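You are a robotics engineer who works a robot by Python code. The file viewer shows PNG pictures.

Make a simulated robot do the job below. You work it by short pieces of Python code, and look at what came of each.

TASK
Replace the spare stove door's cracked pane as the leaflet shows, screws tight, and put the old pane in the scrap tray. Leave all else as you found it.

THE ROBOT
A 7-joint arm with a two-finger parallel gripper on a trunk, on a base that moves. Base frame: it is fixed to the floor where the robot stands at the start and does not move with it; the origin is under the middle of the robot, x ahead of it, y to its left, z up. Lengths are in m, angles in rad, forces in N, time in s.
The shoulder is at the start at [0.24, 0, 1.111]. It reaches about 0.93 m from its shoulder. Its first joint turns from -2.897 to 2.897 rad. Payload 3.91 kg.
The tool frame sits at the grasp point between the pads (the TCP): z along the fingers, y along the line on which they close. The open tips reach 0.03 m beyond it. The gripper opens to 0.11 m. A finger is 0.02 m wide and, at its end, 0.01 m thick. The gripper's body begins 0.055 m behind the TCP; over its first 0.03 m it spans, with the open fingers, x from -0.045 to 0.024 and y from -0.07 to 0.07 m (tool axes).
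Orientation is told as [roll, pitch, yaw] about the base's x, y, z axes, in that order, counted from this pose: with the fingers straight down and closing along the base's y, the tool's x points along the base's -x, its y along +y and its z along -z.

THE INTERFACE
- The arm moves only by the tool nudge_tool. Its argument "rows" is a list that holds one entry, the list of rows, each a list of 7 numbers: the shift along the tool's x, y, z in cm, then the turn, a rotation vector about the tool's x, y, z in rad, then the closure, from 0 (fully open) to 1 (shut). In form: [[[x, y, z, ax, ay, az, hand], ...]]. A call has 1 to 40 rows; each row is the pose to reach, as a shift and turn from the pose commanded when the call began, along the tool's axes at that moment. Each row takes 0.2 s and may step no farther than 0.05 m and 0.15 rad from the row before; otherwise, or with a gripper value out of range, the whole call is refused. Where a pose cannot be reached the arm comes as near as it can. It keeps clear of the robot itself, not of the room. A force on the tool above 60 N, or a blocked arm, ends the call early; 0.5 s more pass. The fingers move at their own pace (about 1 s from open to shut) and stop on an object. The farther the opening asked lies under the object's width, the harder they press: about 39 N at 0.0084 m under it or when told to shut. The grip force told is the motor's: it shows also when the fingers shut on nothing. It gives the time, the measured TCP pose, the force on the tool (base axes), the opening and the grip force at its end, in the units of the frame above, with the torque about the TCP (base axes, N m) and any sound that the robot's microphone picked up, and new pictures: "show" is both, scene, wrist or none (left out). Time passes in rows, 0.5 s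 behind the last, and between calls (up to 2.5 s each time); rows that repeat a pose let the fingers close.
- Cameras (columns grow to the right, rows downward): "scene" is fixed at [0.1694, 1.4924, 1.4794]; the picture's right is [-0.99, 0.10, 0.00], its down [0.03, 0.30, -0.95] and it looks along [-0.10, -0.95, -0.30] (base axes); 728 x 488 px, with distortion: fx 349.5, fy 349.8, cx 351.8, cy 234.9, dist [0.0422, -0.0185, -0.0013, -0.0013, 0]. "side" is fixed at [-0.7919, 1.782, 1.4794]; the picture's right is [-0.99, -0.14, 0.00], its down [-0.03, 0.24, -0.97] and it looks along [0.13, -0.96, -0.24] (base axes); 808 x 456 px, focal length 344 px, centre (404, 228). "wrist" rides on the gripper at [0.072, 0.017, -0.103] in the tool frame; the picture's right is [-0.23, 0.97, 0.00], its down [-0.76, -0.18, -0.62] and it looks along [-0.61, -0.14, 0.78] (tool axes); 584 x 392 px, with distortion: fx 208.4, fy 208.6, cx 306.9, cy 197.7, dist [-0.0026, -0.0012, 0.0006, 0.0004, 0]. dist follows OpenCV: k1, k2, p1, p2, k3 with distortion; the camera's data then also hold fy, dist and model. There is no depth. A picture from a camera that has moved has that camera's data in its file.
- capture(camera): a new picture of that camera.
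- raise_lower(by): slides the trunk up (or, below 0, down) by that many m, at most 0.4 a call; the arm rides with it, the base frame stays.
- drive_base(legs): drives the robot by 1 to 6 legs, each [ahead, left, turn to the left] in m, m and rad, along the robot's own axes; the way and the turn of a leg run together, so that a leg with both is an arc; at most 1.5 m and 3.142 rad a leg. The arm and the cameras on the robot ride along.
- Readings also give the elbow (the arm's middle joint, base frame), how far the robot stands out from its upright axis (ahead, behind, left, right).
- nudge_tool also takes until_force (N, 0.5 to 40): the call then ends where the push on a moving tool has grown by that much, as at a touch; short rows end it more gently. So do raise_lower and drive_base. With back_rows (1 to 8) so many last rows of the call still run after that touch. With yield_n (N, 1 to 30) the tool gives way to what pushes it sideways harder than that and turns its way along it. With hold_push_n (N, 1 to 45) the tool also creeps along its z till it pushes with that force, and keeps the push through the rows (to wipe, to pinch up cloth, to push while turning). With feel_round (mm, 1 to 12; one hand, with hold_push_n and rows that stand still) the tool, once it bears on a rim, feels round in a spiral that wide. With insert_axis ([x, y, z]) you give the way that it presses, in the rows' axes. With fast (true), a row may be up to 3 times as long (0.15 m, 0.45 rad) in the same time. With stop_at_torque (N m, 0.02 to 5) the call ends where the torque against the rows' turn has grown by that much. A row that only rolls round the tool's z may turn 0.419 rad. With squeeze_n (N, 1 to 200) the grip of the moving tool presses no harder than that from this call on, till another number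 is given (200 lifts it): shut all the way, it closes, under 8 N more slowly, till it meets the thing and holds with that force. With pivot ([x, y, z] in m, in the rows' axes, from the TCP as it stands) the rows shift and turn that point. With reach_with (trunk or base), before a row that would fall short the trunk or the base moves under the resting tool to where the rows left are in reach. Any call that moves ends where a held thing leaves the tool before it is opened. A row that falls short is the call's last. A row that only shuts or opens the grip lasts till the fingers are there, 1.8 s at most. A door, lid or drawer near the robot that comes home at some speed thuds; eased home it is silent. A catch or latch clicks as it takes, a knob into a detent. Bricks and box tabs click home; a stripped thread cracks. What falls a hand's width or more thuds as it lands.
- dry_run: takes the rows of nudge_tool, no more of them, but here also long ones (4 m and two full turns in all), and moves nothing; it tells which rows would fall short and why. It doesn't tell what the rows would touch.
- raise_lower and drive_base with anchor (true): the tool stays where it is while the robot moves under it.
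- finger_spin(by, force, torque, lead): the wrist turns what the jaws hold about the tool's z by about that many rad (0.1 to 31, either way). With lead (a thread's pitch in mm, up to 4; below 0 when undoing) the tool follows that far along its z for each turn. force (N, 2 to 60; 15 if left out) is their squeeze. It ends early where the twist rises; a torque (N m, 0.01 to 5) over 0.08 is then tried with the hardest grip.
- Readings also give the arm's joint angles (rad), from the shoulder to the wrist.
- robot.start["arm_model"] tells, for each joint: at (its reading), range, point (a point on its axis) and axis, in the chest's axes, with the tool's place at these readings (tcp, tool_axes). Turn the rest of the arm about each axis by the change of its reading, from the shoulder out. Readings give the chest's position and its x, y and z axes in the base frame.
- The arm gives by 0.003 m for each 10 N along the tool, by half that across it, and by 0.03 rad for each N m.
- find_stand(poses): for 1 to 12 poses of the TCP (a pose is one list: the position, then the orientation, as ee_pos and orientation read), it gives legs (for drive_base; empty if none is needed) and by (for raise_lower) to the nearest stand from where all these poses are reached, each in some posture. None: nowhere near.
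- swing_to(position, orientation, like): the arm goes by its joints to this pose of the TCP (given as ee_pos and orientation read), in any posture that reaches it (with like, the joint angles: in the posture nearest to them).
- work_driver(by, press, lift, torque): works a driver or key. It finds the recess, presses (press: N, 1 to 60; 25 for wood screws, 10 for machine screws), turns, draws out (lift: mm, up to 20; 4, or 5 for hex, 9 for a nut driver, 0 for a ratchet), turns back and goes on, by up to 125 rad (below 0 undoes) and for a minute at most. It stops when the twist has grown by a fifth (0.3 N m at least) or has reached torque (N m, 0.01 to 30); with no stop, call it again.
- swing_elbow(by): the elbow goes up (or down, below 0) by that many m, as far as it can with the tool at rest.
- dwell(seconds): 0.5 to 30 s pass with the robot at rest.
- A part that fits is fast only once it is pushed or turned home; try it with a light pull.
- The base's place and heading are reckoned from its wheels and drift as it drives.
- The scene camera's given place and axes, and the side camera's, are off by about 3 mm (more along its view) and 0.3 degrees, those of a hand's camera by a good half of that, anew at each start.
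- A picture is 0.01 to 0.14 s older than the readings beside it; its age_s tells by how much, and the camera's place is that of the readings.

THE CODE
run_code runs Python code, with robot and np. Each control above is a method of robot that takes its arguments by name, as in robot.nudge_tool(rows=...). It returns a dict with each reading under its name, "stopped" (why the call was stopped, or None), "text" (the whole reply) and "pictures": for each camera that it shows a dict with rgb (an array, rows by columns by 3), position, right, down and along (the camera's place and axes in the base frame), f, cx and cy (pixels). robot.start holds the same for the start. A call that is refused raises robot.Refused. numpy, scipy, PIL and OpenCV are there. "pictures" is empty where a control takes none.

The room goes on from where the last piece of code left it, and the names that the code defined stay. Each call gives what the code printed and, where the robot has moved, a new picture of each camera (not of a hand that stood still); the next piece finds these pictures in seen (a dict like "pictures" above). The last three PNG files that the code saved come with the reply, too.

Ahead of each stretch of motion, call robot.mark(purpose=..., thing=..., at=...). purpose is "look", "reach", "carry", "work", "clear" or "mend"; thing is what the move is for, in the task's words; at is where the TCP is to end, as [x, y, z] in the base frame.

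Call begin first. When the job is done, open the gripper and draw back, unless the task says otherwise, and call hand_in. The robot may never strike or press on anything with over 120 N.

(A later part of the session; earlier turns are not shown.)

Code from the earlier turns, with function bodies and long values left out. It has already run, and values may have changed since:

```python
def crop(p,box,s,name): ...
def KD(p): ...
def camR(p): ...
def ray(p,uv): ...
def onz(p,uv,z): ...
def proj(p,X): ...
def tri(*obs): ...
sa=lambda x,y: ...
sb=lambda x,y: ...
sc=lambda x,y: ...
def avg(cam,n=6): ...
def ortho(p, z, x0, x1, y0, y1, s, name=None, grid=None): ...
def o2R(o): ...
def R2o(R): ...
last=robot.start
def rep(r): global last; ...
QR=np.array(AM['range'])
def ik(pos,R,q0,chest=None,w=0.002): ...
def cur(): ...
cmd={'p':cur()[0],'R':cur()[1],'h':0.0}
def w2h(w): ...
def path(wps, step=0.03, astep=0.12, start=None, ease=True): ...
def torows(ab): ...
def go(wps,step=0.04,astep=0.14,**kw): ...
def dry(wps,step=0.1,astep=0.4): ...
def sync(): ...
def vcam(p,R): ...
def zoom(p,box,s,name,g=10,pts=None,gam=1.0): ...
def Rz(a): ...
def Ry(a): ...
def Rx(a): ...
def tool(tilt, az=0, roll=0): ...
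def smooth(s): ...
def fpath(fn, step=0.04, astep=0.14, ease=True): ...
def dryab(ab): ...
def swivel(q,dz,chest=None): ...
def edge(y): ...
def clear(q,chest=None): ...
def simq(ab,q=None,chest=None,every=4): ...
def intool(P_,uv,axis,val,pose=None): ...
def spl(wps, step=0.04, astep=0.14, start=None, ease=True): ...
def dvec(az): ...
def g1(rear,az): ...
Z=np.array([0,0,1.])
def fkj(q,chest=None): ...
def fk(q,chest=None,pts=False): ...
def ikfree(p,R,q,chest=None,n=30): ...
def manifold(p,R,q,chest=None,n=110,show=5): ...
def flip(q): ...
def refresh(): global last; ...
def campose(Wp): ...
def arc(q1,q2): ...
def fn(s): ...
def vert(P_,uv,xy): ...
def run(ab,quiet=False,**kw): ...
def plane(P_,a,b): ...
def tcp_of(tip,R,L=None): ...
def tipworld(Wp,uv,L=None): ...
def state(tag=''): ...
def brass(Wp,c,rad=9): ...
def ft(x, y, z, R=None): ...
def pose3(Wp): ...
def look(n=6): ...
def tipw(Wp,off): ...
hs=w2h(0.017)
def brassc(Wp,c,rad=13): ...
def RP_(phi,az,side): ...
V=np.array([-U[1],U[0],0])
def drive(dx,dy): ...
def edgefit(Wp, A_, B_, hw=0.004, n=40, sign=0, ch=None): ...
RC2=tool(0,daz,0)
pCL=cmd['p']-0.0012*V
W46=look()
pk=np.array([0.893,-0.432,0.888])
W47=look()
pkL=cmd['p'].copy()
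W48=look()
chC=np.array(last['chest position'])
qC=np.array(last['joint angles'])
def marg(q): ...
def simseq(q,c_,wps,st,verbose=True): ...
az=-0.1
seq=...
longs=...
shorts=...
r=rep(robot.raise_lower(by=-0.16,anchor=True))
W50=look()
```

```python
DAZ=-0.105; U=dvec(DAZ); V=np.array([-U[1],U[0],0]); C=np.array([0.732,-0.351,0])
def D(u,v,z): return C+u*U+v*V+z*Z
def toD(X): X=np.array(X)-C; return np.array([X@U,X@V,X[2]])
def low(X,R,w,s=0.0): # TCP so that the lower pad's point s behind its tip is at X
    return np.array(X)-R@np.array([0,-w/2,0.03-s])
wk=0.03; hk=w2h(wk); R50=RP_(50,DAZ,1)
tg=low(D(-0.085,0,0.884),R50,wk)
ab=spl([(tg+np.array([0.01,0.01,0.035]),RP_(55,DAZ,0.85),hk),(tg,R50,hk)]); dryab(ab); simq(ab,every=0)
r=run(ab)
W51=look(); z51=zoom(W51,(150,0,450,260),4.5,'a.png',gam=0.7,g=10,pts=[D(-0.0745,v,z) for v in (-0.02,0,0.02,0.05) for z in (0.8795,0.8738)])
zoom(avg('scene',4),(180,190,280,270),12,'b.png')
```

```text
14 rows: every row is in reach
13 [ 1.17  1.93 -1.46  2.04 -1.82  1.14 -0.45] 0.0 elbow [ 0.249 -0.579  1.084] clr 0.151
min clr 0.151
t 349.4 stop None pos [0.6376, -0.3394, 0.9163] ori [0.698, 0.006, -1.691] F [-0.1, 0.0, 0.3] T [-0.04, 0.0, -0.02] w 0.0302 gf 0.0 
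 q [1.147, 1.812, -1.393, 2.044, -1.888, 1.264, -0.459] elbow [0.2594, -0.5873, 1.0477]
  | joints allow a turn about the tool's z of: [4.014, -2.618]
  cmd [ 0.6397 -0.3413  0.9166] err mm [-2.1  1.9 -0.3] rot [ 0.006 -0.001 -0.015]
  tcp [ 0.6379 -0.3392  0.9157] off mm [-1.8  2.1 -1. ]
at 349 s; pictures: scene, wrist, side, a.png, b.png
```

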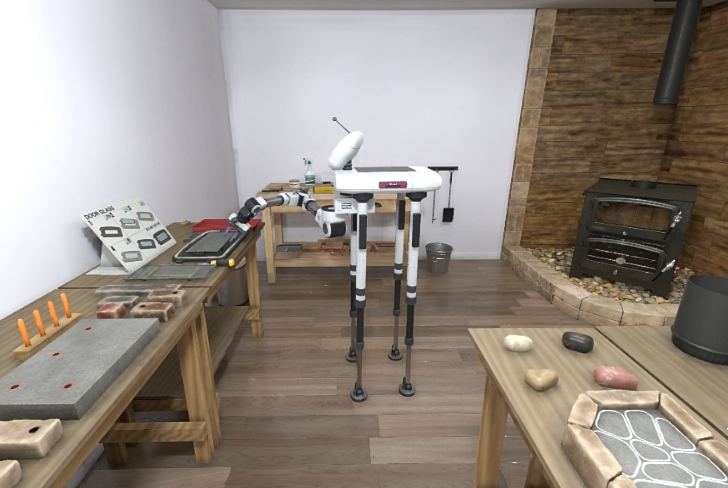

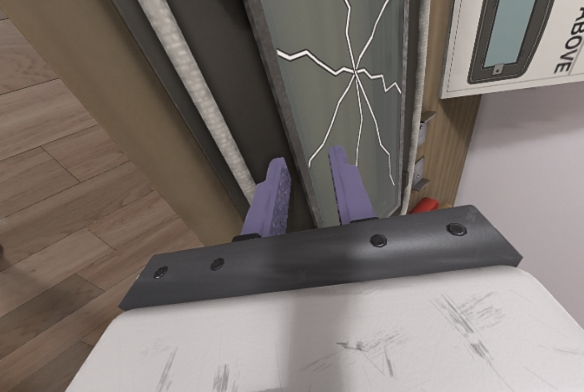

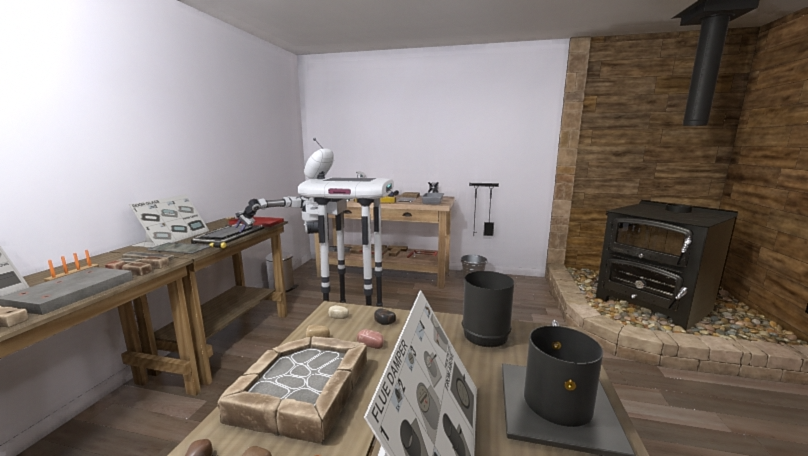

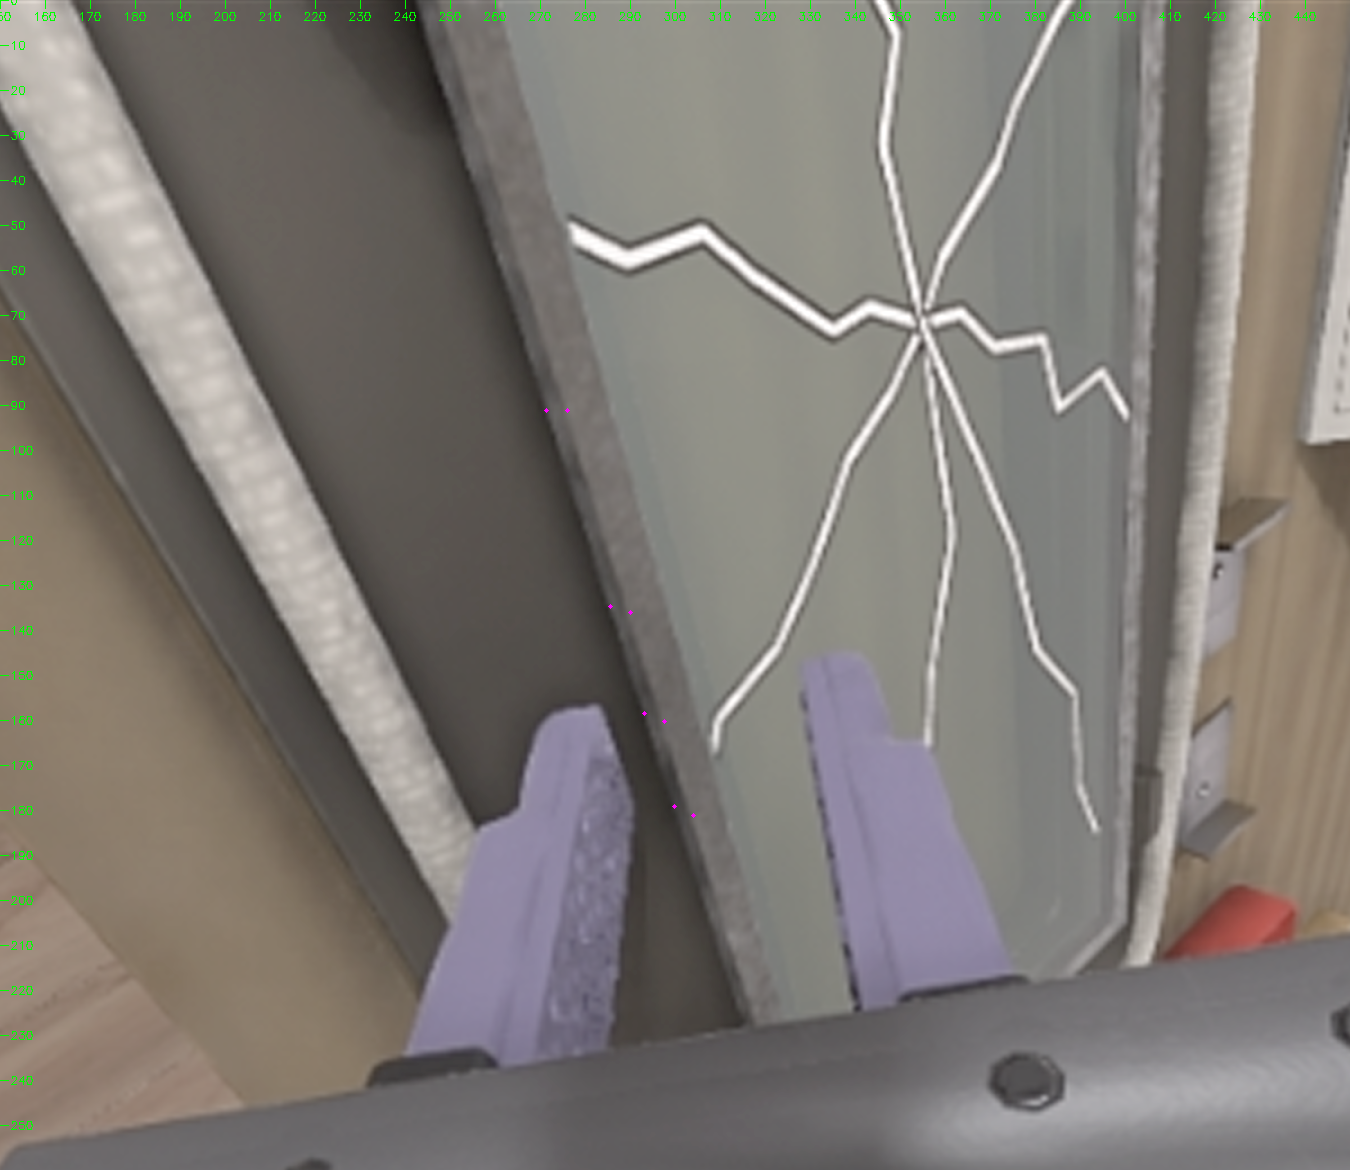

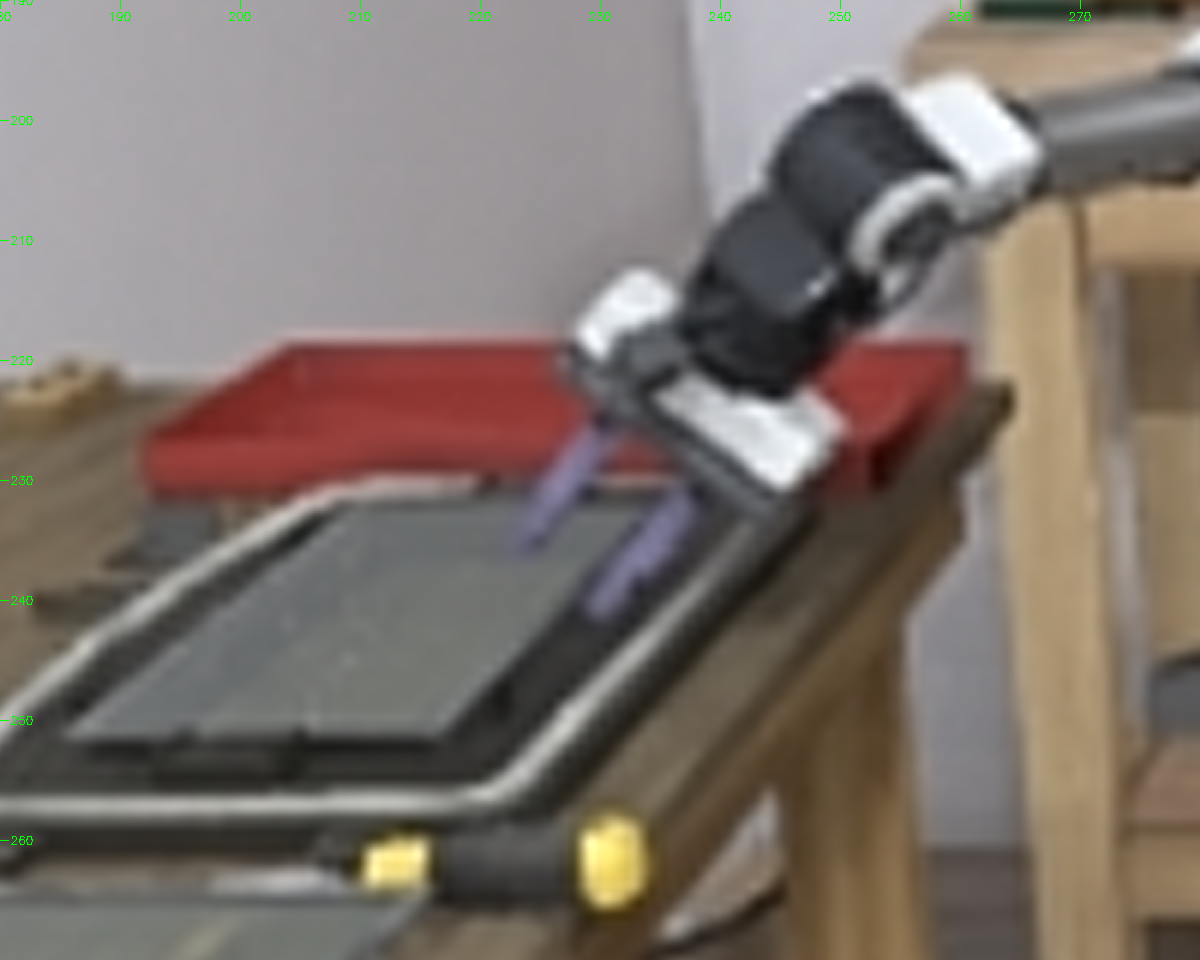

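```python
cmd['p'],cmd['R']=W51['tcp'].copy(),W51['R'].copy()
def E(Wp,w=None): return toD(Wp['tcp']+Wp['R']@np.array([0,-(w or last['grip_width'])/2,0.03]))
r=run(path([(low(D(-0.082,0,0.877),R50,wk),R50,None,0.005),(low(D(-0.082,0,0.866),R50,wk),R50,None,0.0013)]),until_force=2)
W52=look(); print('E',E(W52)); z52=zoom(W52,(220,100,380,240),8,'a.png',gam=0.7,g=10)
```

```text
t 351.3 stop stopped in row 7: the force on the tool changed by as much as was asked; the commanded pose now lies on the row's line, as far along as the tool got pos [0.6439, -0.3427, 0.905] ori [0.698, -0.003, -1.671] F [0.8, -0.4, 0.2] T [-0.01, 0.0, -0.01] w 0.0302 gf 0.1 
 q [1.145, 1.799, -1.415, 2.033, -1.904, 1.244, -0.485] elbow [0.2604, -0.5905, 1.0449]
  | joints allow a turn about the tool's z of: [4.014, -2.618]
  | stopped in row 7: the force on the tool changed by as much as was asked; the commanded pose now lies on the row's line, as far along as the tool got
  cmd [ 0.6427 -0.3416  0.905 ] err mm [ 1.2 -1.1  0. ] rot [-0.003  0.     0.005]
  tcp [ 0.6433 -0.3424  0.9054] off mm [ 0.6 -0.9  0.4]
E [-0.0815 -0.0009  0.8727]
at 351 s; pictures: scene, wrist, side, a.png
```

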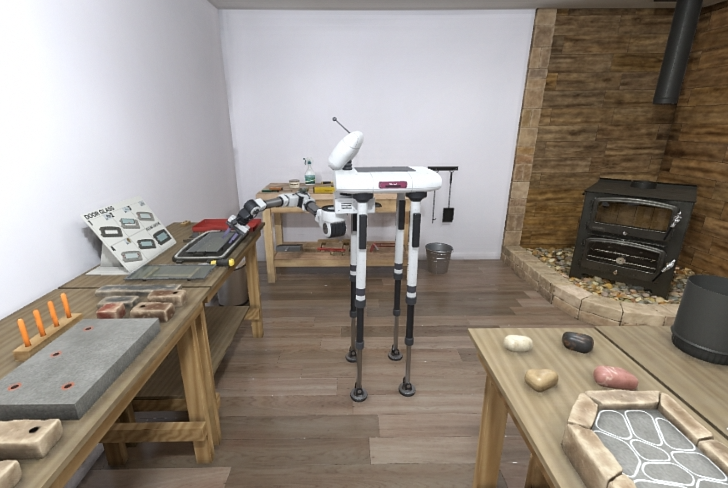

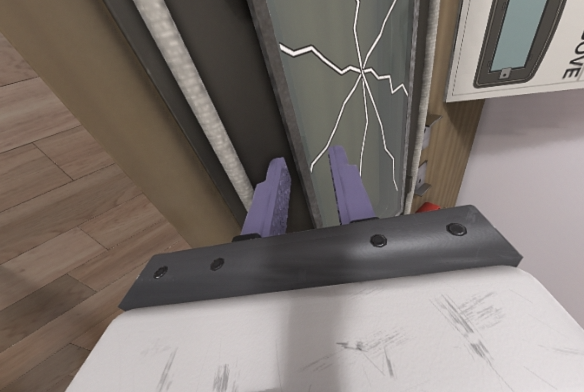

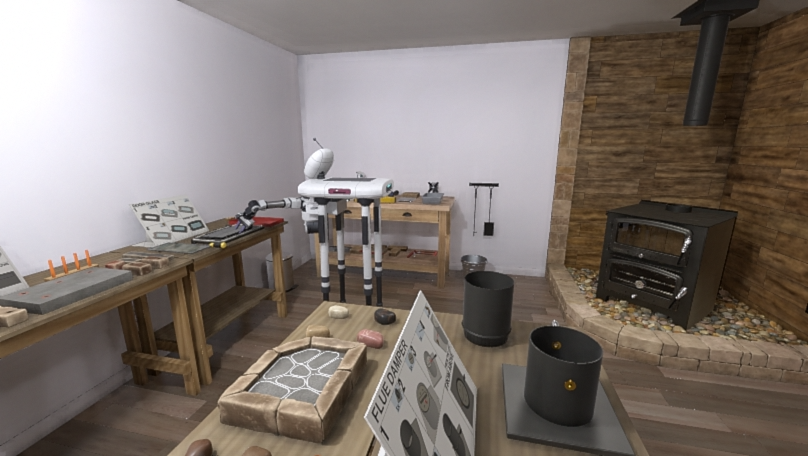

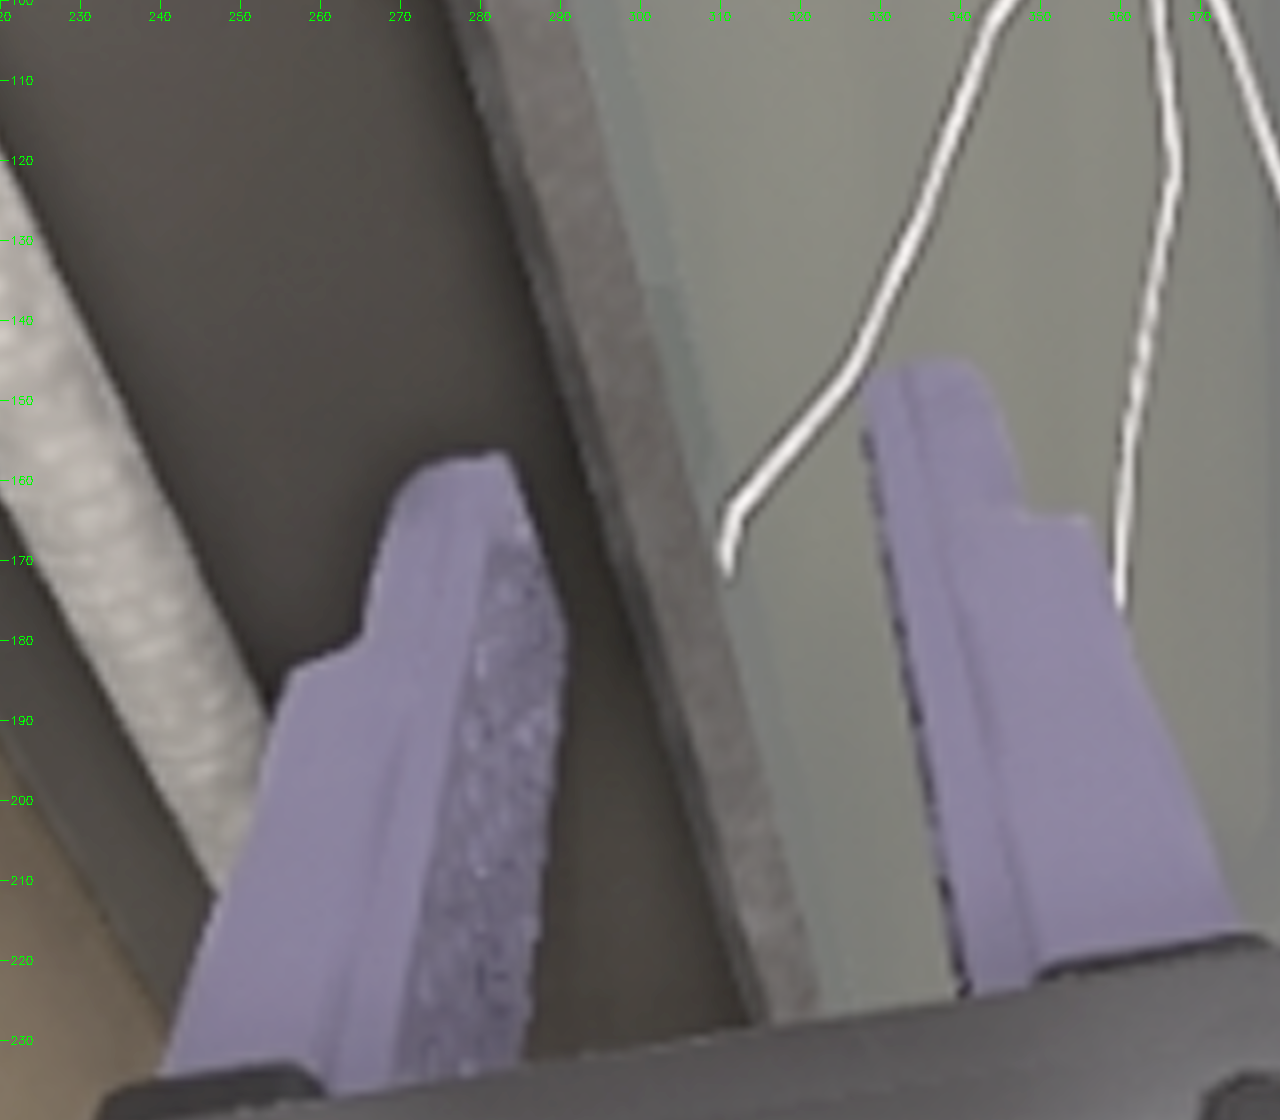

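```python
R60=RP_(60,DAZ,1); wk=0.036; hk=w2h(wk)
r=run(path([(low(D(-0.080,0,0.8724),R60,wk),R60,None)],astep=0.09)+[(low(D(-0.080,0,0.8724),R60,wk),R60,hk),(low(D(-0.079,0,0.8710),R60,wk),R60,hk)])
print('E',E(look(1)))
r=run(path([(low(D(-0.066,0,0.8710),R60,wk),R60,hk,0.0012)]),until_force=6)
W53=look(); print('E',E(W53)); z53=zoom(W53,(220,100,380,240),8,'a.png',gam=0.7,g=10)
```

```text
t 352.6 stop None pos [0.6552, -0.3448, 0.9064] ori [0.53, 0.001, -1.672] F [0.0, 0.7, 0.6] T [-0.02, 0.0, 0.0] w 0.0358 gf 0.0 
 q [1.07, 1.819, -1.412, 1.876, -1.712, 1.326, -0.613] elbow [0.2844, -0.5711, 1.0474]
  | joints allow a turn about the tool's z of: [3.84, -2.269]
  cmd [ 0.654  -0.3428  0.906 ] err mm [ 1.2 -2.   0.4] rot [ 0.    -0.006  0.004]
  tcp [ 0.6547 -0.3441  0.9066] off mm [ 0.7 -1.3  0.7]
E [-0.0779 -0.0012  0.8717]
t 354.6 stop stopped in row 7: the force on the tool changed by as much as was asked; the commanded pose now lies on the row's line, as far along as the tool got pos [0.6602, -0.3434, 0.9074] ori [0.524, -0.001, -1.673] F [-0.4, 0.8, 0.6] T [-0.04, 0.03, -0.02] w 0.0358 gf 0.2 
 q [1.056, 1.819, -1.417, 1.855, -1.71, 1.326, -0.62] elbow [0.2874, -0.5674, 1.0462]
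  | joints allow a turn about the tool's z of: [3.84, -2.269]
  | stopped in row 7: the force on the tool changed by as much as was asked; the commanded pose now lies on the row's line, as far along as the tool got
  cmd [ 0.6602 -0.3434  0.906 ] err mm [0.  0.  1.4] rot [-0.001 -0.     0.003]
  tcp [ 0.6598 -0.3433  0.9068] off mm [-0.4  0.1  0.8]
E [-0.0731  0.0001  0.8719]
at 355 s; pictures: scene, wrist, side, a.png
```

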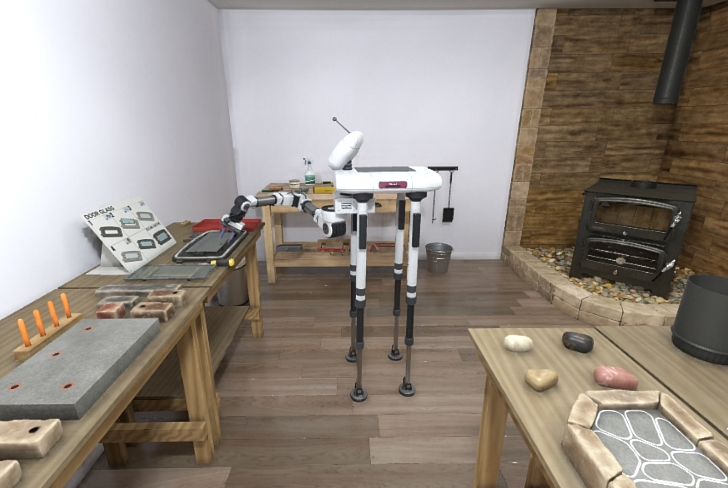

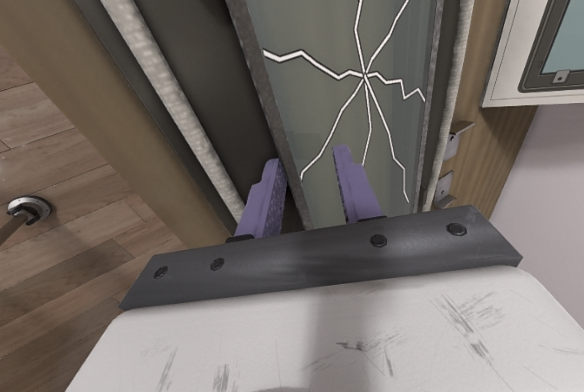

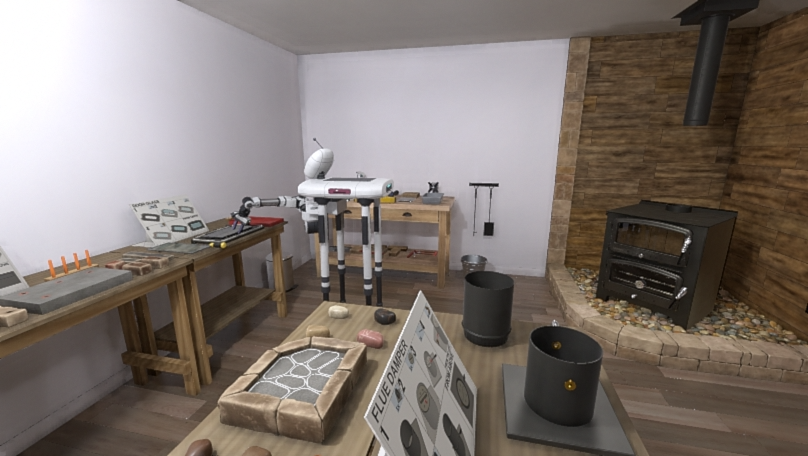

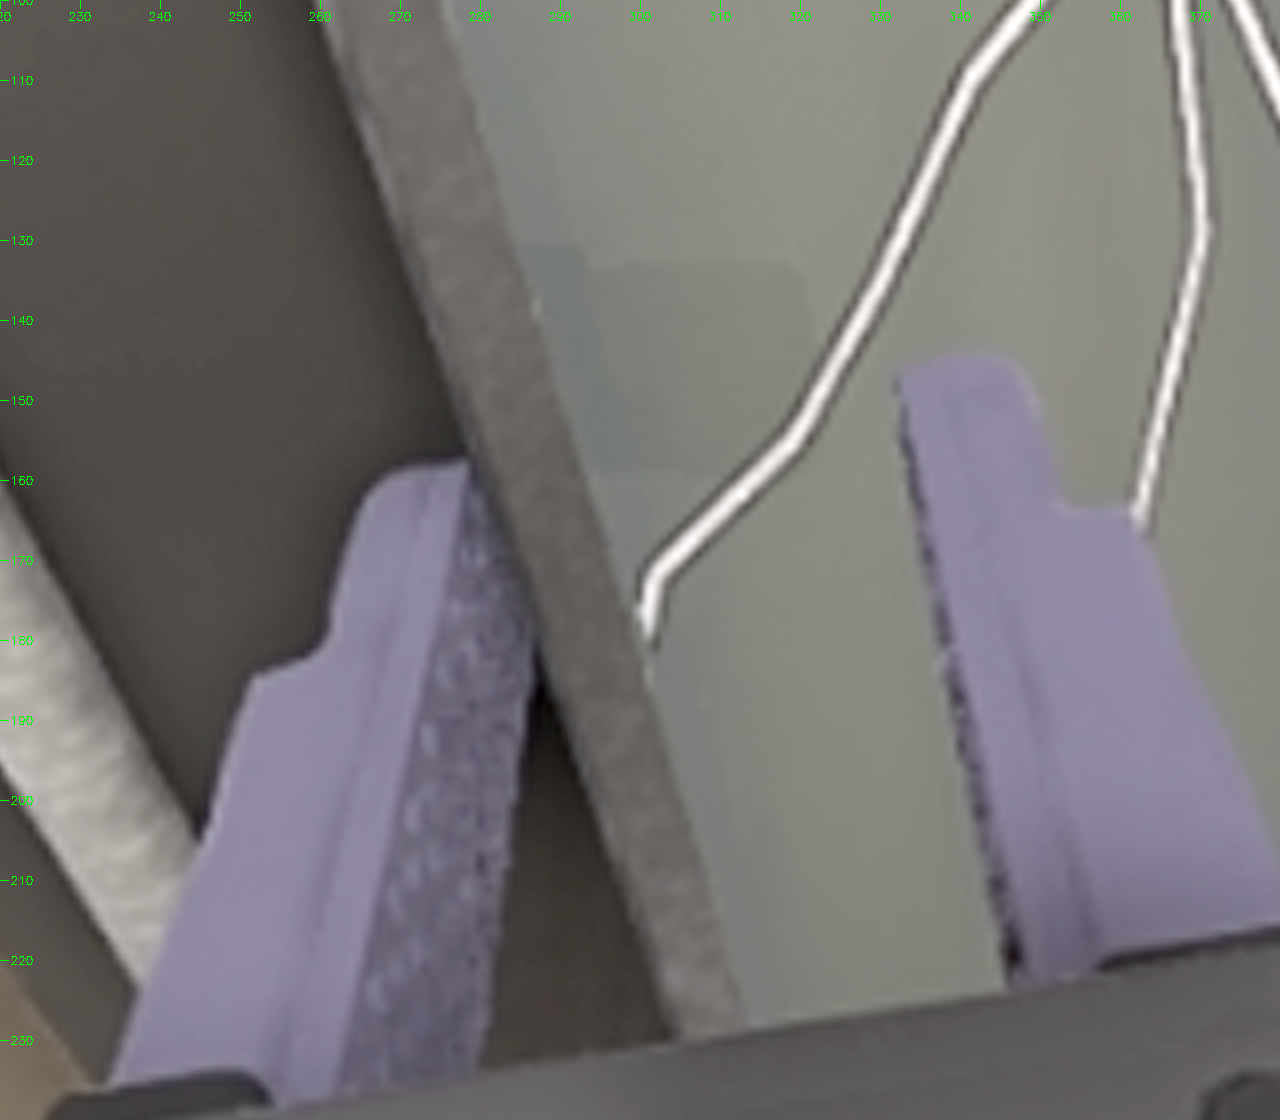

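```python
def Erows(pts,w,h,step=0.002,astep=0.05,az=None,F=None):
    # pts: (u,z,phi) of lower fingertip edge; first is the start
    out=[]; F=F or (lambda u,z:D(u,0,z)); az=DAZ if az is None else az
    for a,b in zip(pts,pts[1:]):
        a=np.array(a);b=np.array(b); n=max(1,int(np.ceil(max(np.hypot(*(b-a)[:2])/step,abs(np.radians(b[2]-a[2]))/astep)-1e-6)))
        for i in range(1,n+1):
            u,z,ph=a+(b-a)*i/n; R=RP_(ph,az,1); out.append((low(F(u,z),R,w),R,h))
    return out
def Ecmd(w): return toD(cmd['p']+cmd['R']@np.array([0,-w/2,0.03]))
e0=Ecmd(wk); print(e0)
robot.mark(purpose='work',thing='cracked pane: tip up its near edge',at=low(D(-0.07,0,0.886),R50,wk).tolist())
ab=Erows([(e0[0],e0[2],60),(e0[0]+0.0012,e0[2]+0.0003,60),(e0[0]+0.0018,e0[2]+0.004,58),(e0[0]+0.0030,e0[2]+0.014,46)],wk,hk)
r=run(ab,until_force=16)
W54=look(); print('E',E(W54)); z54=zoom(W54,(220,100,380,240),8,'a.png',gam=0.7,g=10)
zoom(avg('scene',4),(180,190,280,270),12,'b.png')
```

```text
[-0.0728 -0.      0.871 ]
t 356.8 stop None pos [0.6522, -0.343, 0.9193] ori [0.756, -0.007, -1.674] F [-7.4, 0.5, -2.8] T [-0.01, 0.26, -0.06] w 0.0369 gf 3.2 
 q [1.141, 1.812, -1.412, 2.028, -1.951, 1.218, -0.464] elbow [0.2628, -0.587, 1.0443]
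  | joints allow a turn about the tool's z of: [4.189, -2.618]
  cmd [ 0.6547 -0.3429  0.9191] err mm [-2.5 -0.1  0.2] rot [-0.006  0.013  0.002]
  tcp [ 0.6525 -0.3427  0.9185] off mm [-2.2  0.1 -0.5]
E [-0.0727 -0.0003  0.8841]
at 357 s; pictures: scene, wrist, side, a.png, b.png
```

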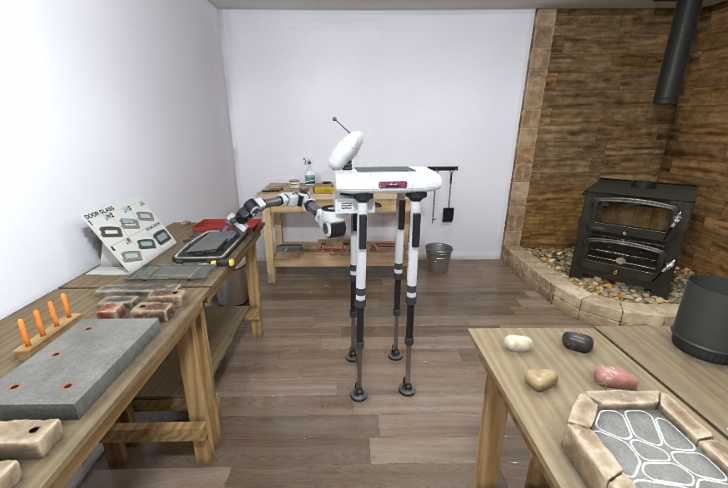

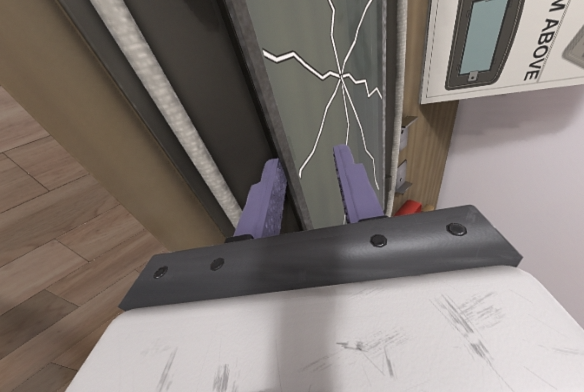

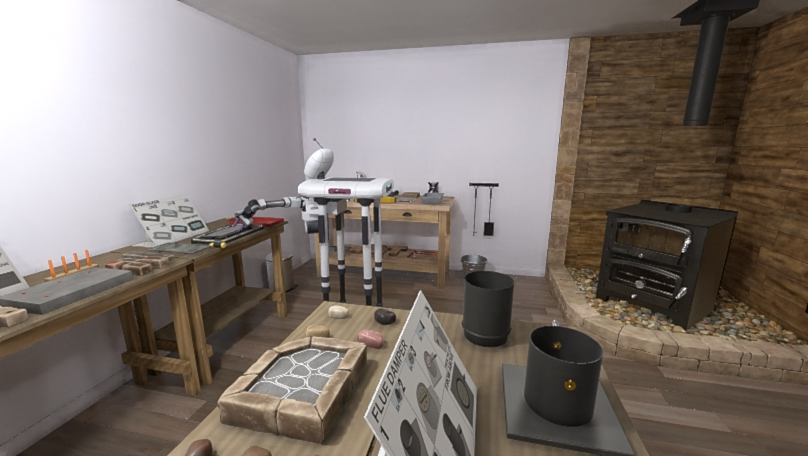

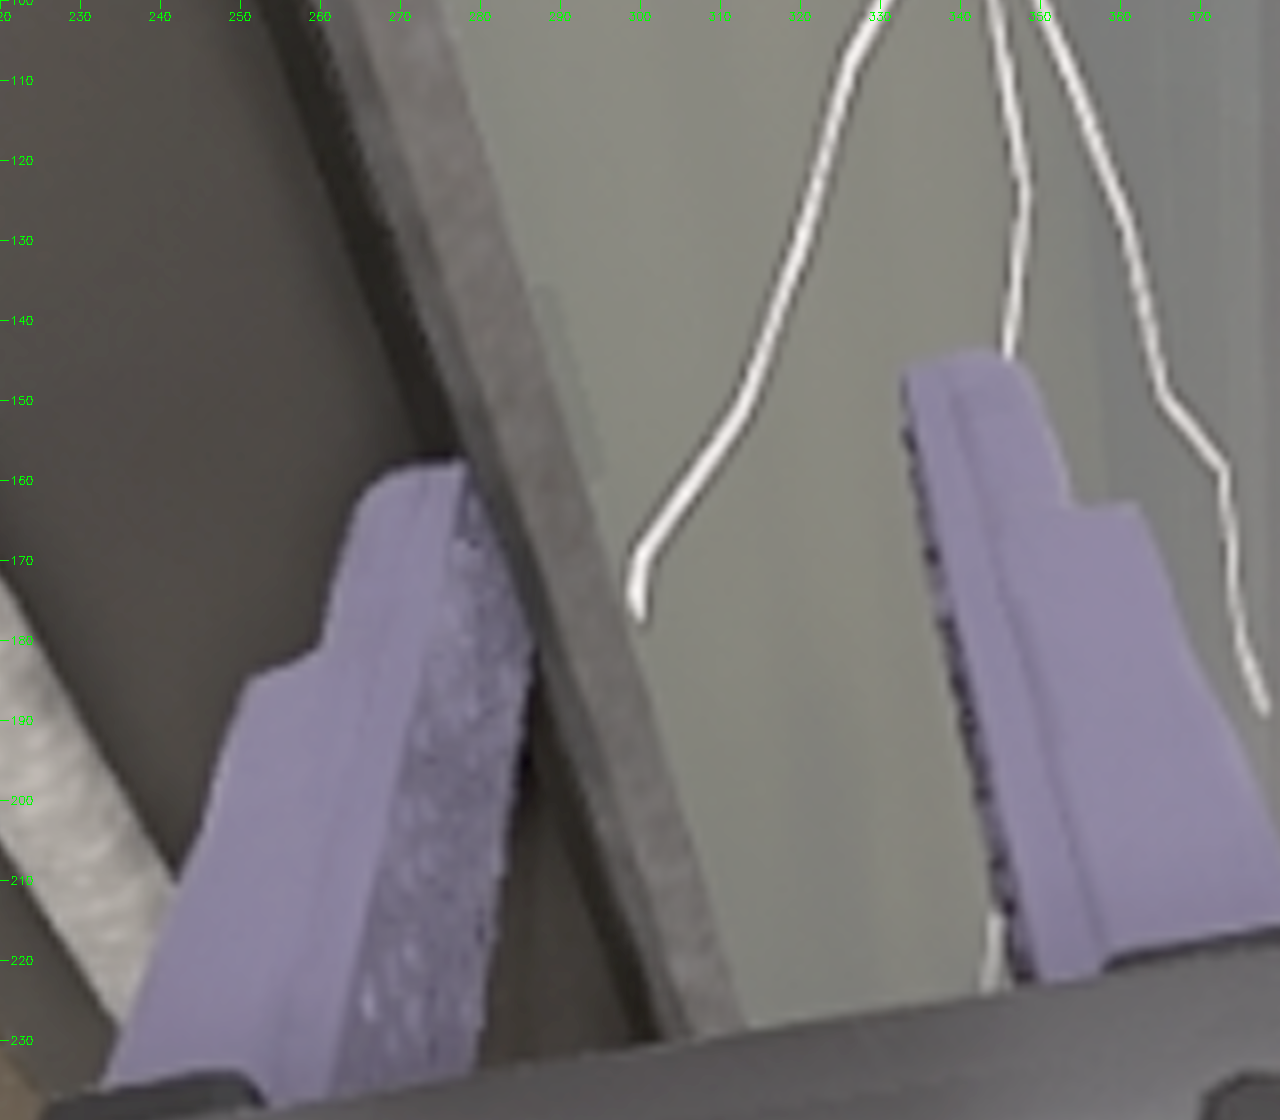

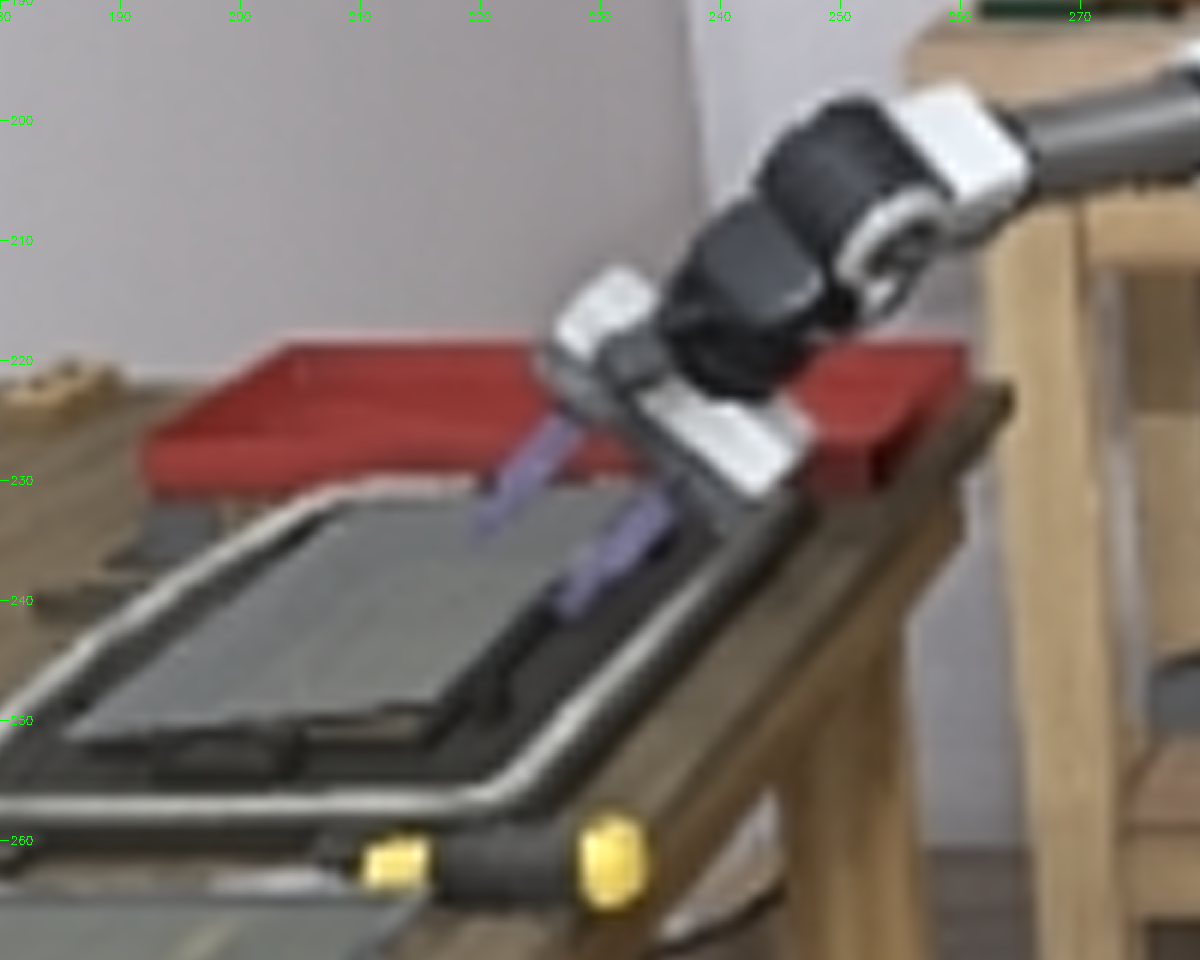

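```python
e0=Ecmd(wk); print(e0)
ab=Erows([(e0[0],e0[2],46),(e0[0]+0.0009,0.892,34),(e0[0]+0.0024,0.898,20)],wk,hk,step=0.003,astep=0.06)
dryab(ab)
r=run(ab,until_force=12)
W55=look(); print('E',E(W55)); z55=zoom(W55,(220,100,380,240),8,'a.png',gam=0.7,g=10)
zoom(avg('scene',4),(180,190,280,270),12,'b.png')
```

```text
[-0.0698  0.      0.885 ]
9 rows: every row is in reach
t 359.0 stop None pos [0.6424, -0.3428, 0.9249] ori [1.217, -0.008, -1.676] F [-2.3, 0.7, -2.9] T [0.05, 0.1, -0.04] w 0.0364 gf 1.7 
 q [1.239, 1.672, -1.491, 2.274, -2.627, 1.157, -0.166] elbow [0.2321, -0.6116, 0.9911]
  | joints allow a turn about the tool's z of: [4.014, -1.047]
  cmd [ 0.6431 -0.3416  0.9252] err mm [-0.7 -1.2 -0.3] rot [-0.007  0.006 -0.   ]
  tcp [ 0.6432 -0.3424  0.9245] off mm [ 0.1 -0.8 -0.7]
E [-0.0674 -0.001   0.897 ]
at 359 s; pictures: scene, wrist, side, a.png, b.png
```

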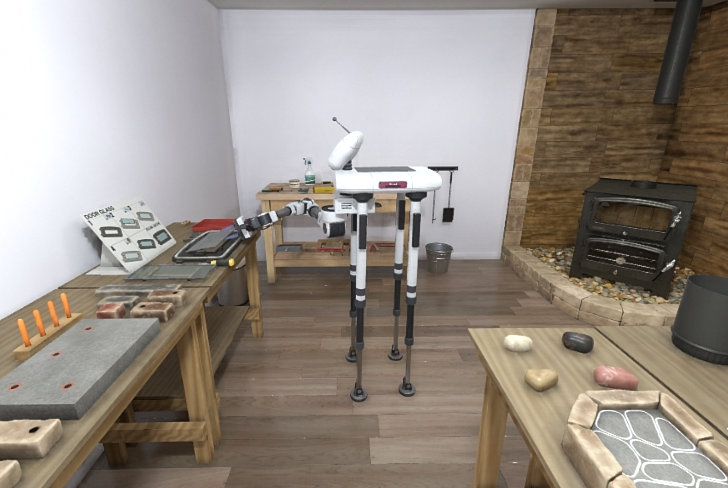

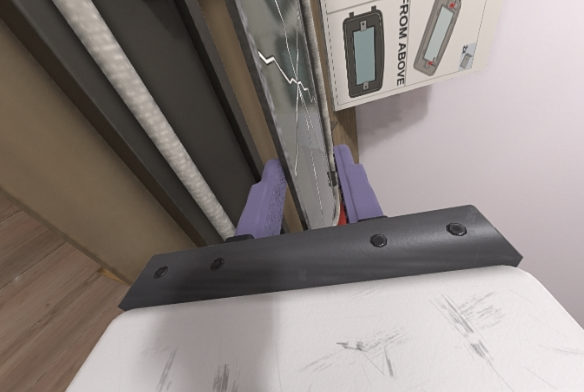

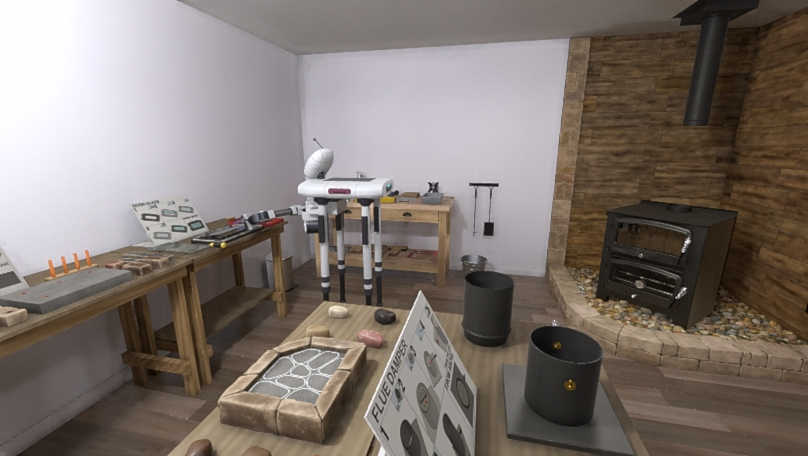

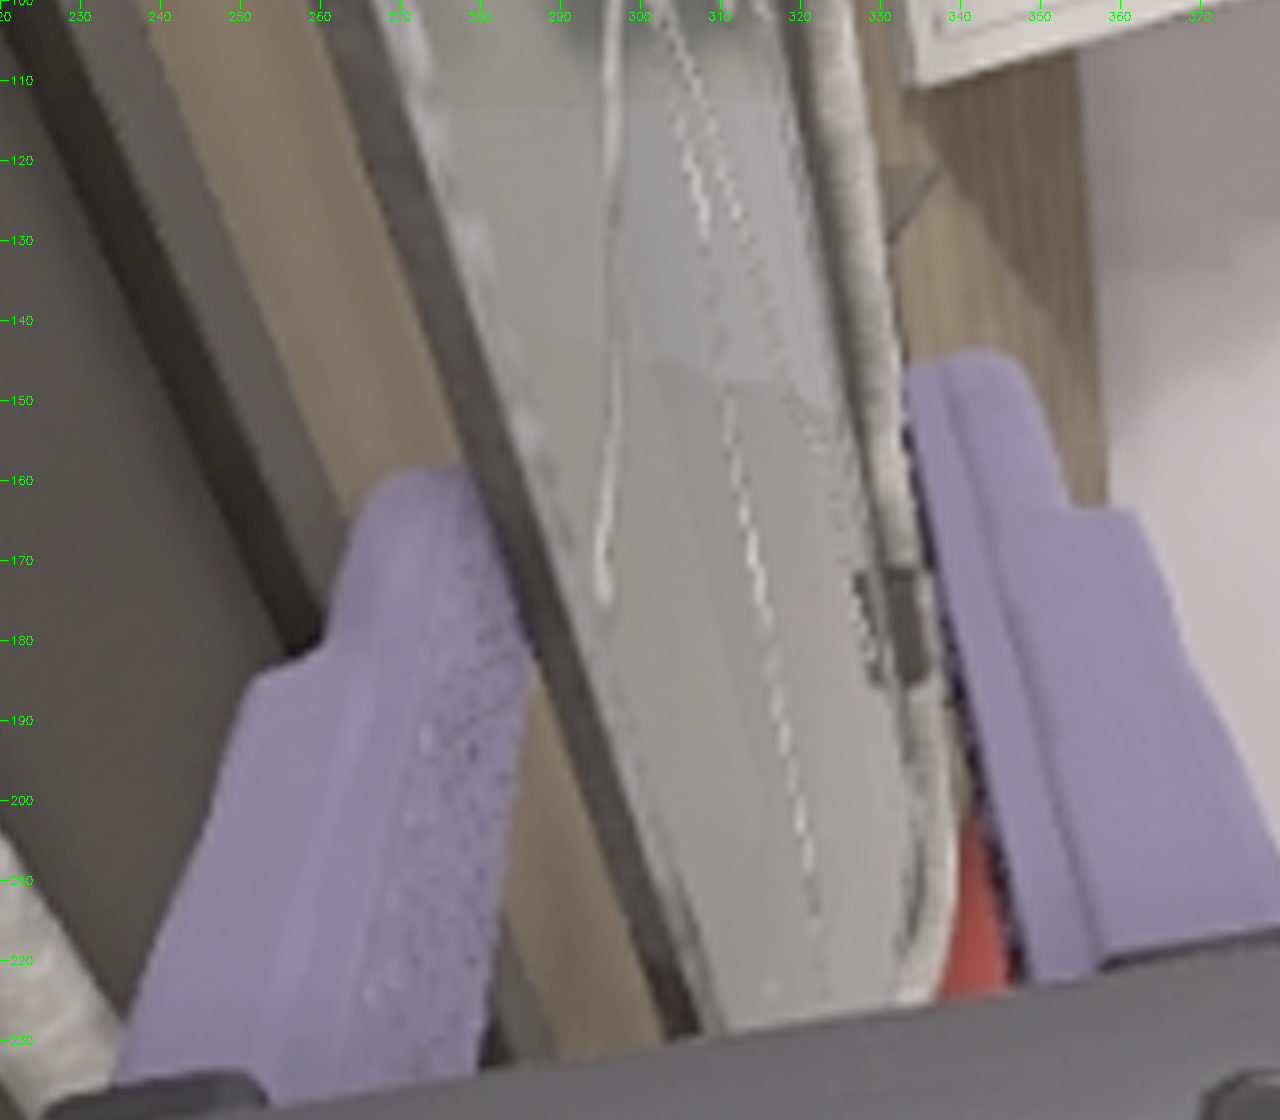

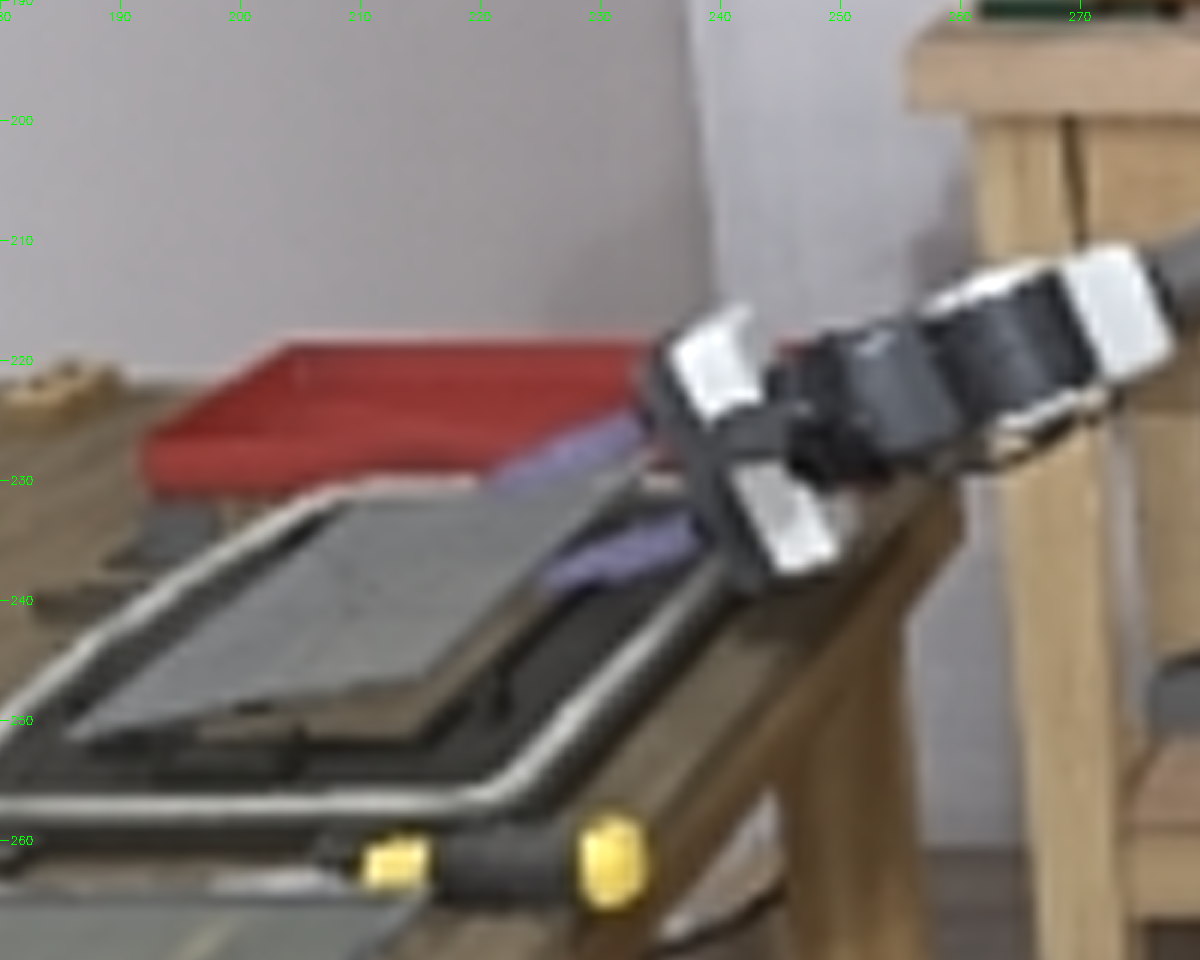

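```python
e0=Ecmd(wk); print(e0)
ab=Erows([(e0[0],e0[2],20),(e0[0]+0.010,e0[2]-0.002,17)],wk,hk,step=0.002,astep=0.06)
r=run(ab,until_force=8)
W56=look(); print('E',E(W56)); z56=zoom(W56,(220,100,380,240),8,'a.png',gam=0.7,g=10)
zoom(avg('scene',4),(180,190,280,270),12,'b.png')
```

```text
[-0.0674 -0.      0.898 ]
t 360.6 stop None pos [0.6511, -0.343, 0.9221] ori [1.269, -0.005, -1.67] F [-4.1, -0.4, -2.4] T [0.04, 0.12, -0.06] w 0.0364 gf 1.7 
 q [1.23, 1.639, -1.517, 2.264, -2.723, 1.14, -0.148] elbow [0.2332, -0.6086, 0.9784]
  | joints allow a turn about the tool's z of: [3.84, -3.316]
  cmd [ 0.6516 -0.3425  0.922 ] err mm [-0.5 -0.5  0.1] rot [-0.004  0.006  0.006]
  tcp [ 0.651  -0.3423  0.9218] off mm [-0.6  0.2 -0.2]
E [-0.0583  0.0001  0.8955]
at 361 s; pictures: scene, wrist, side, a.png, b.png
```

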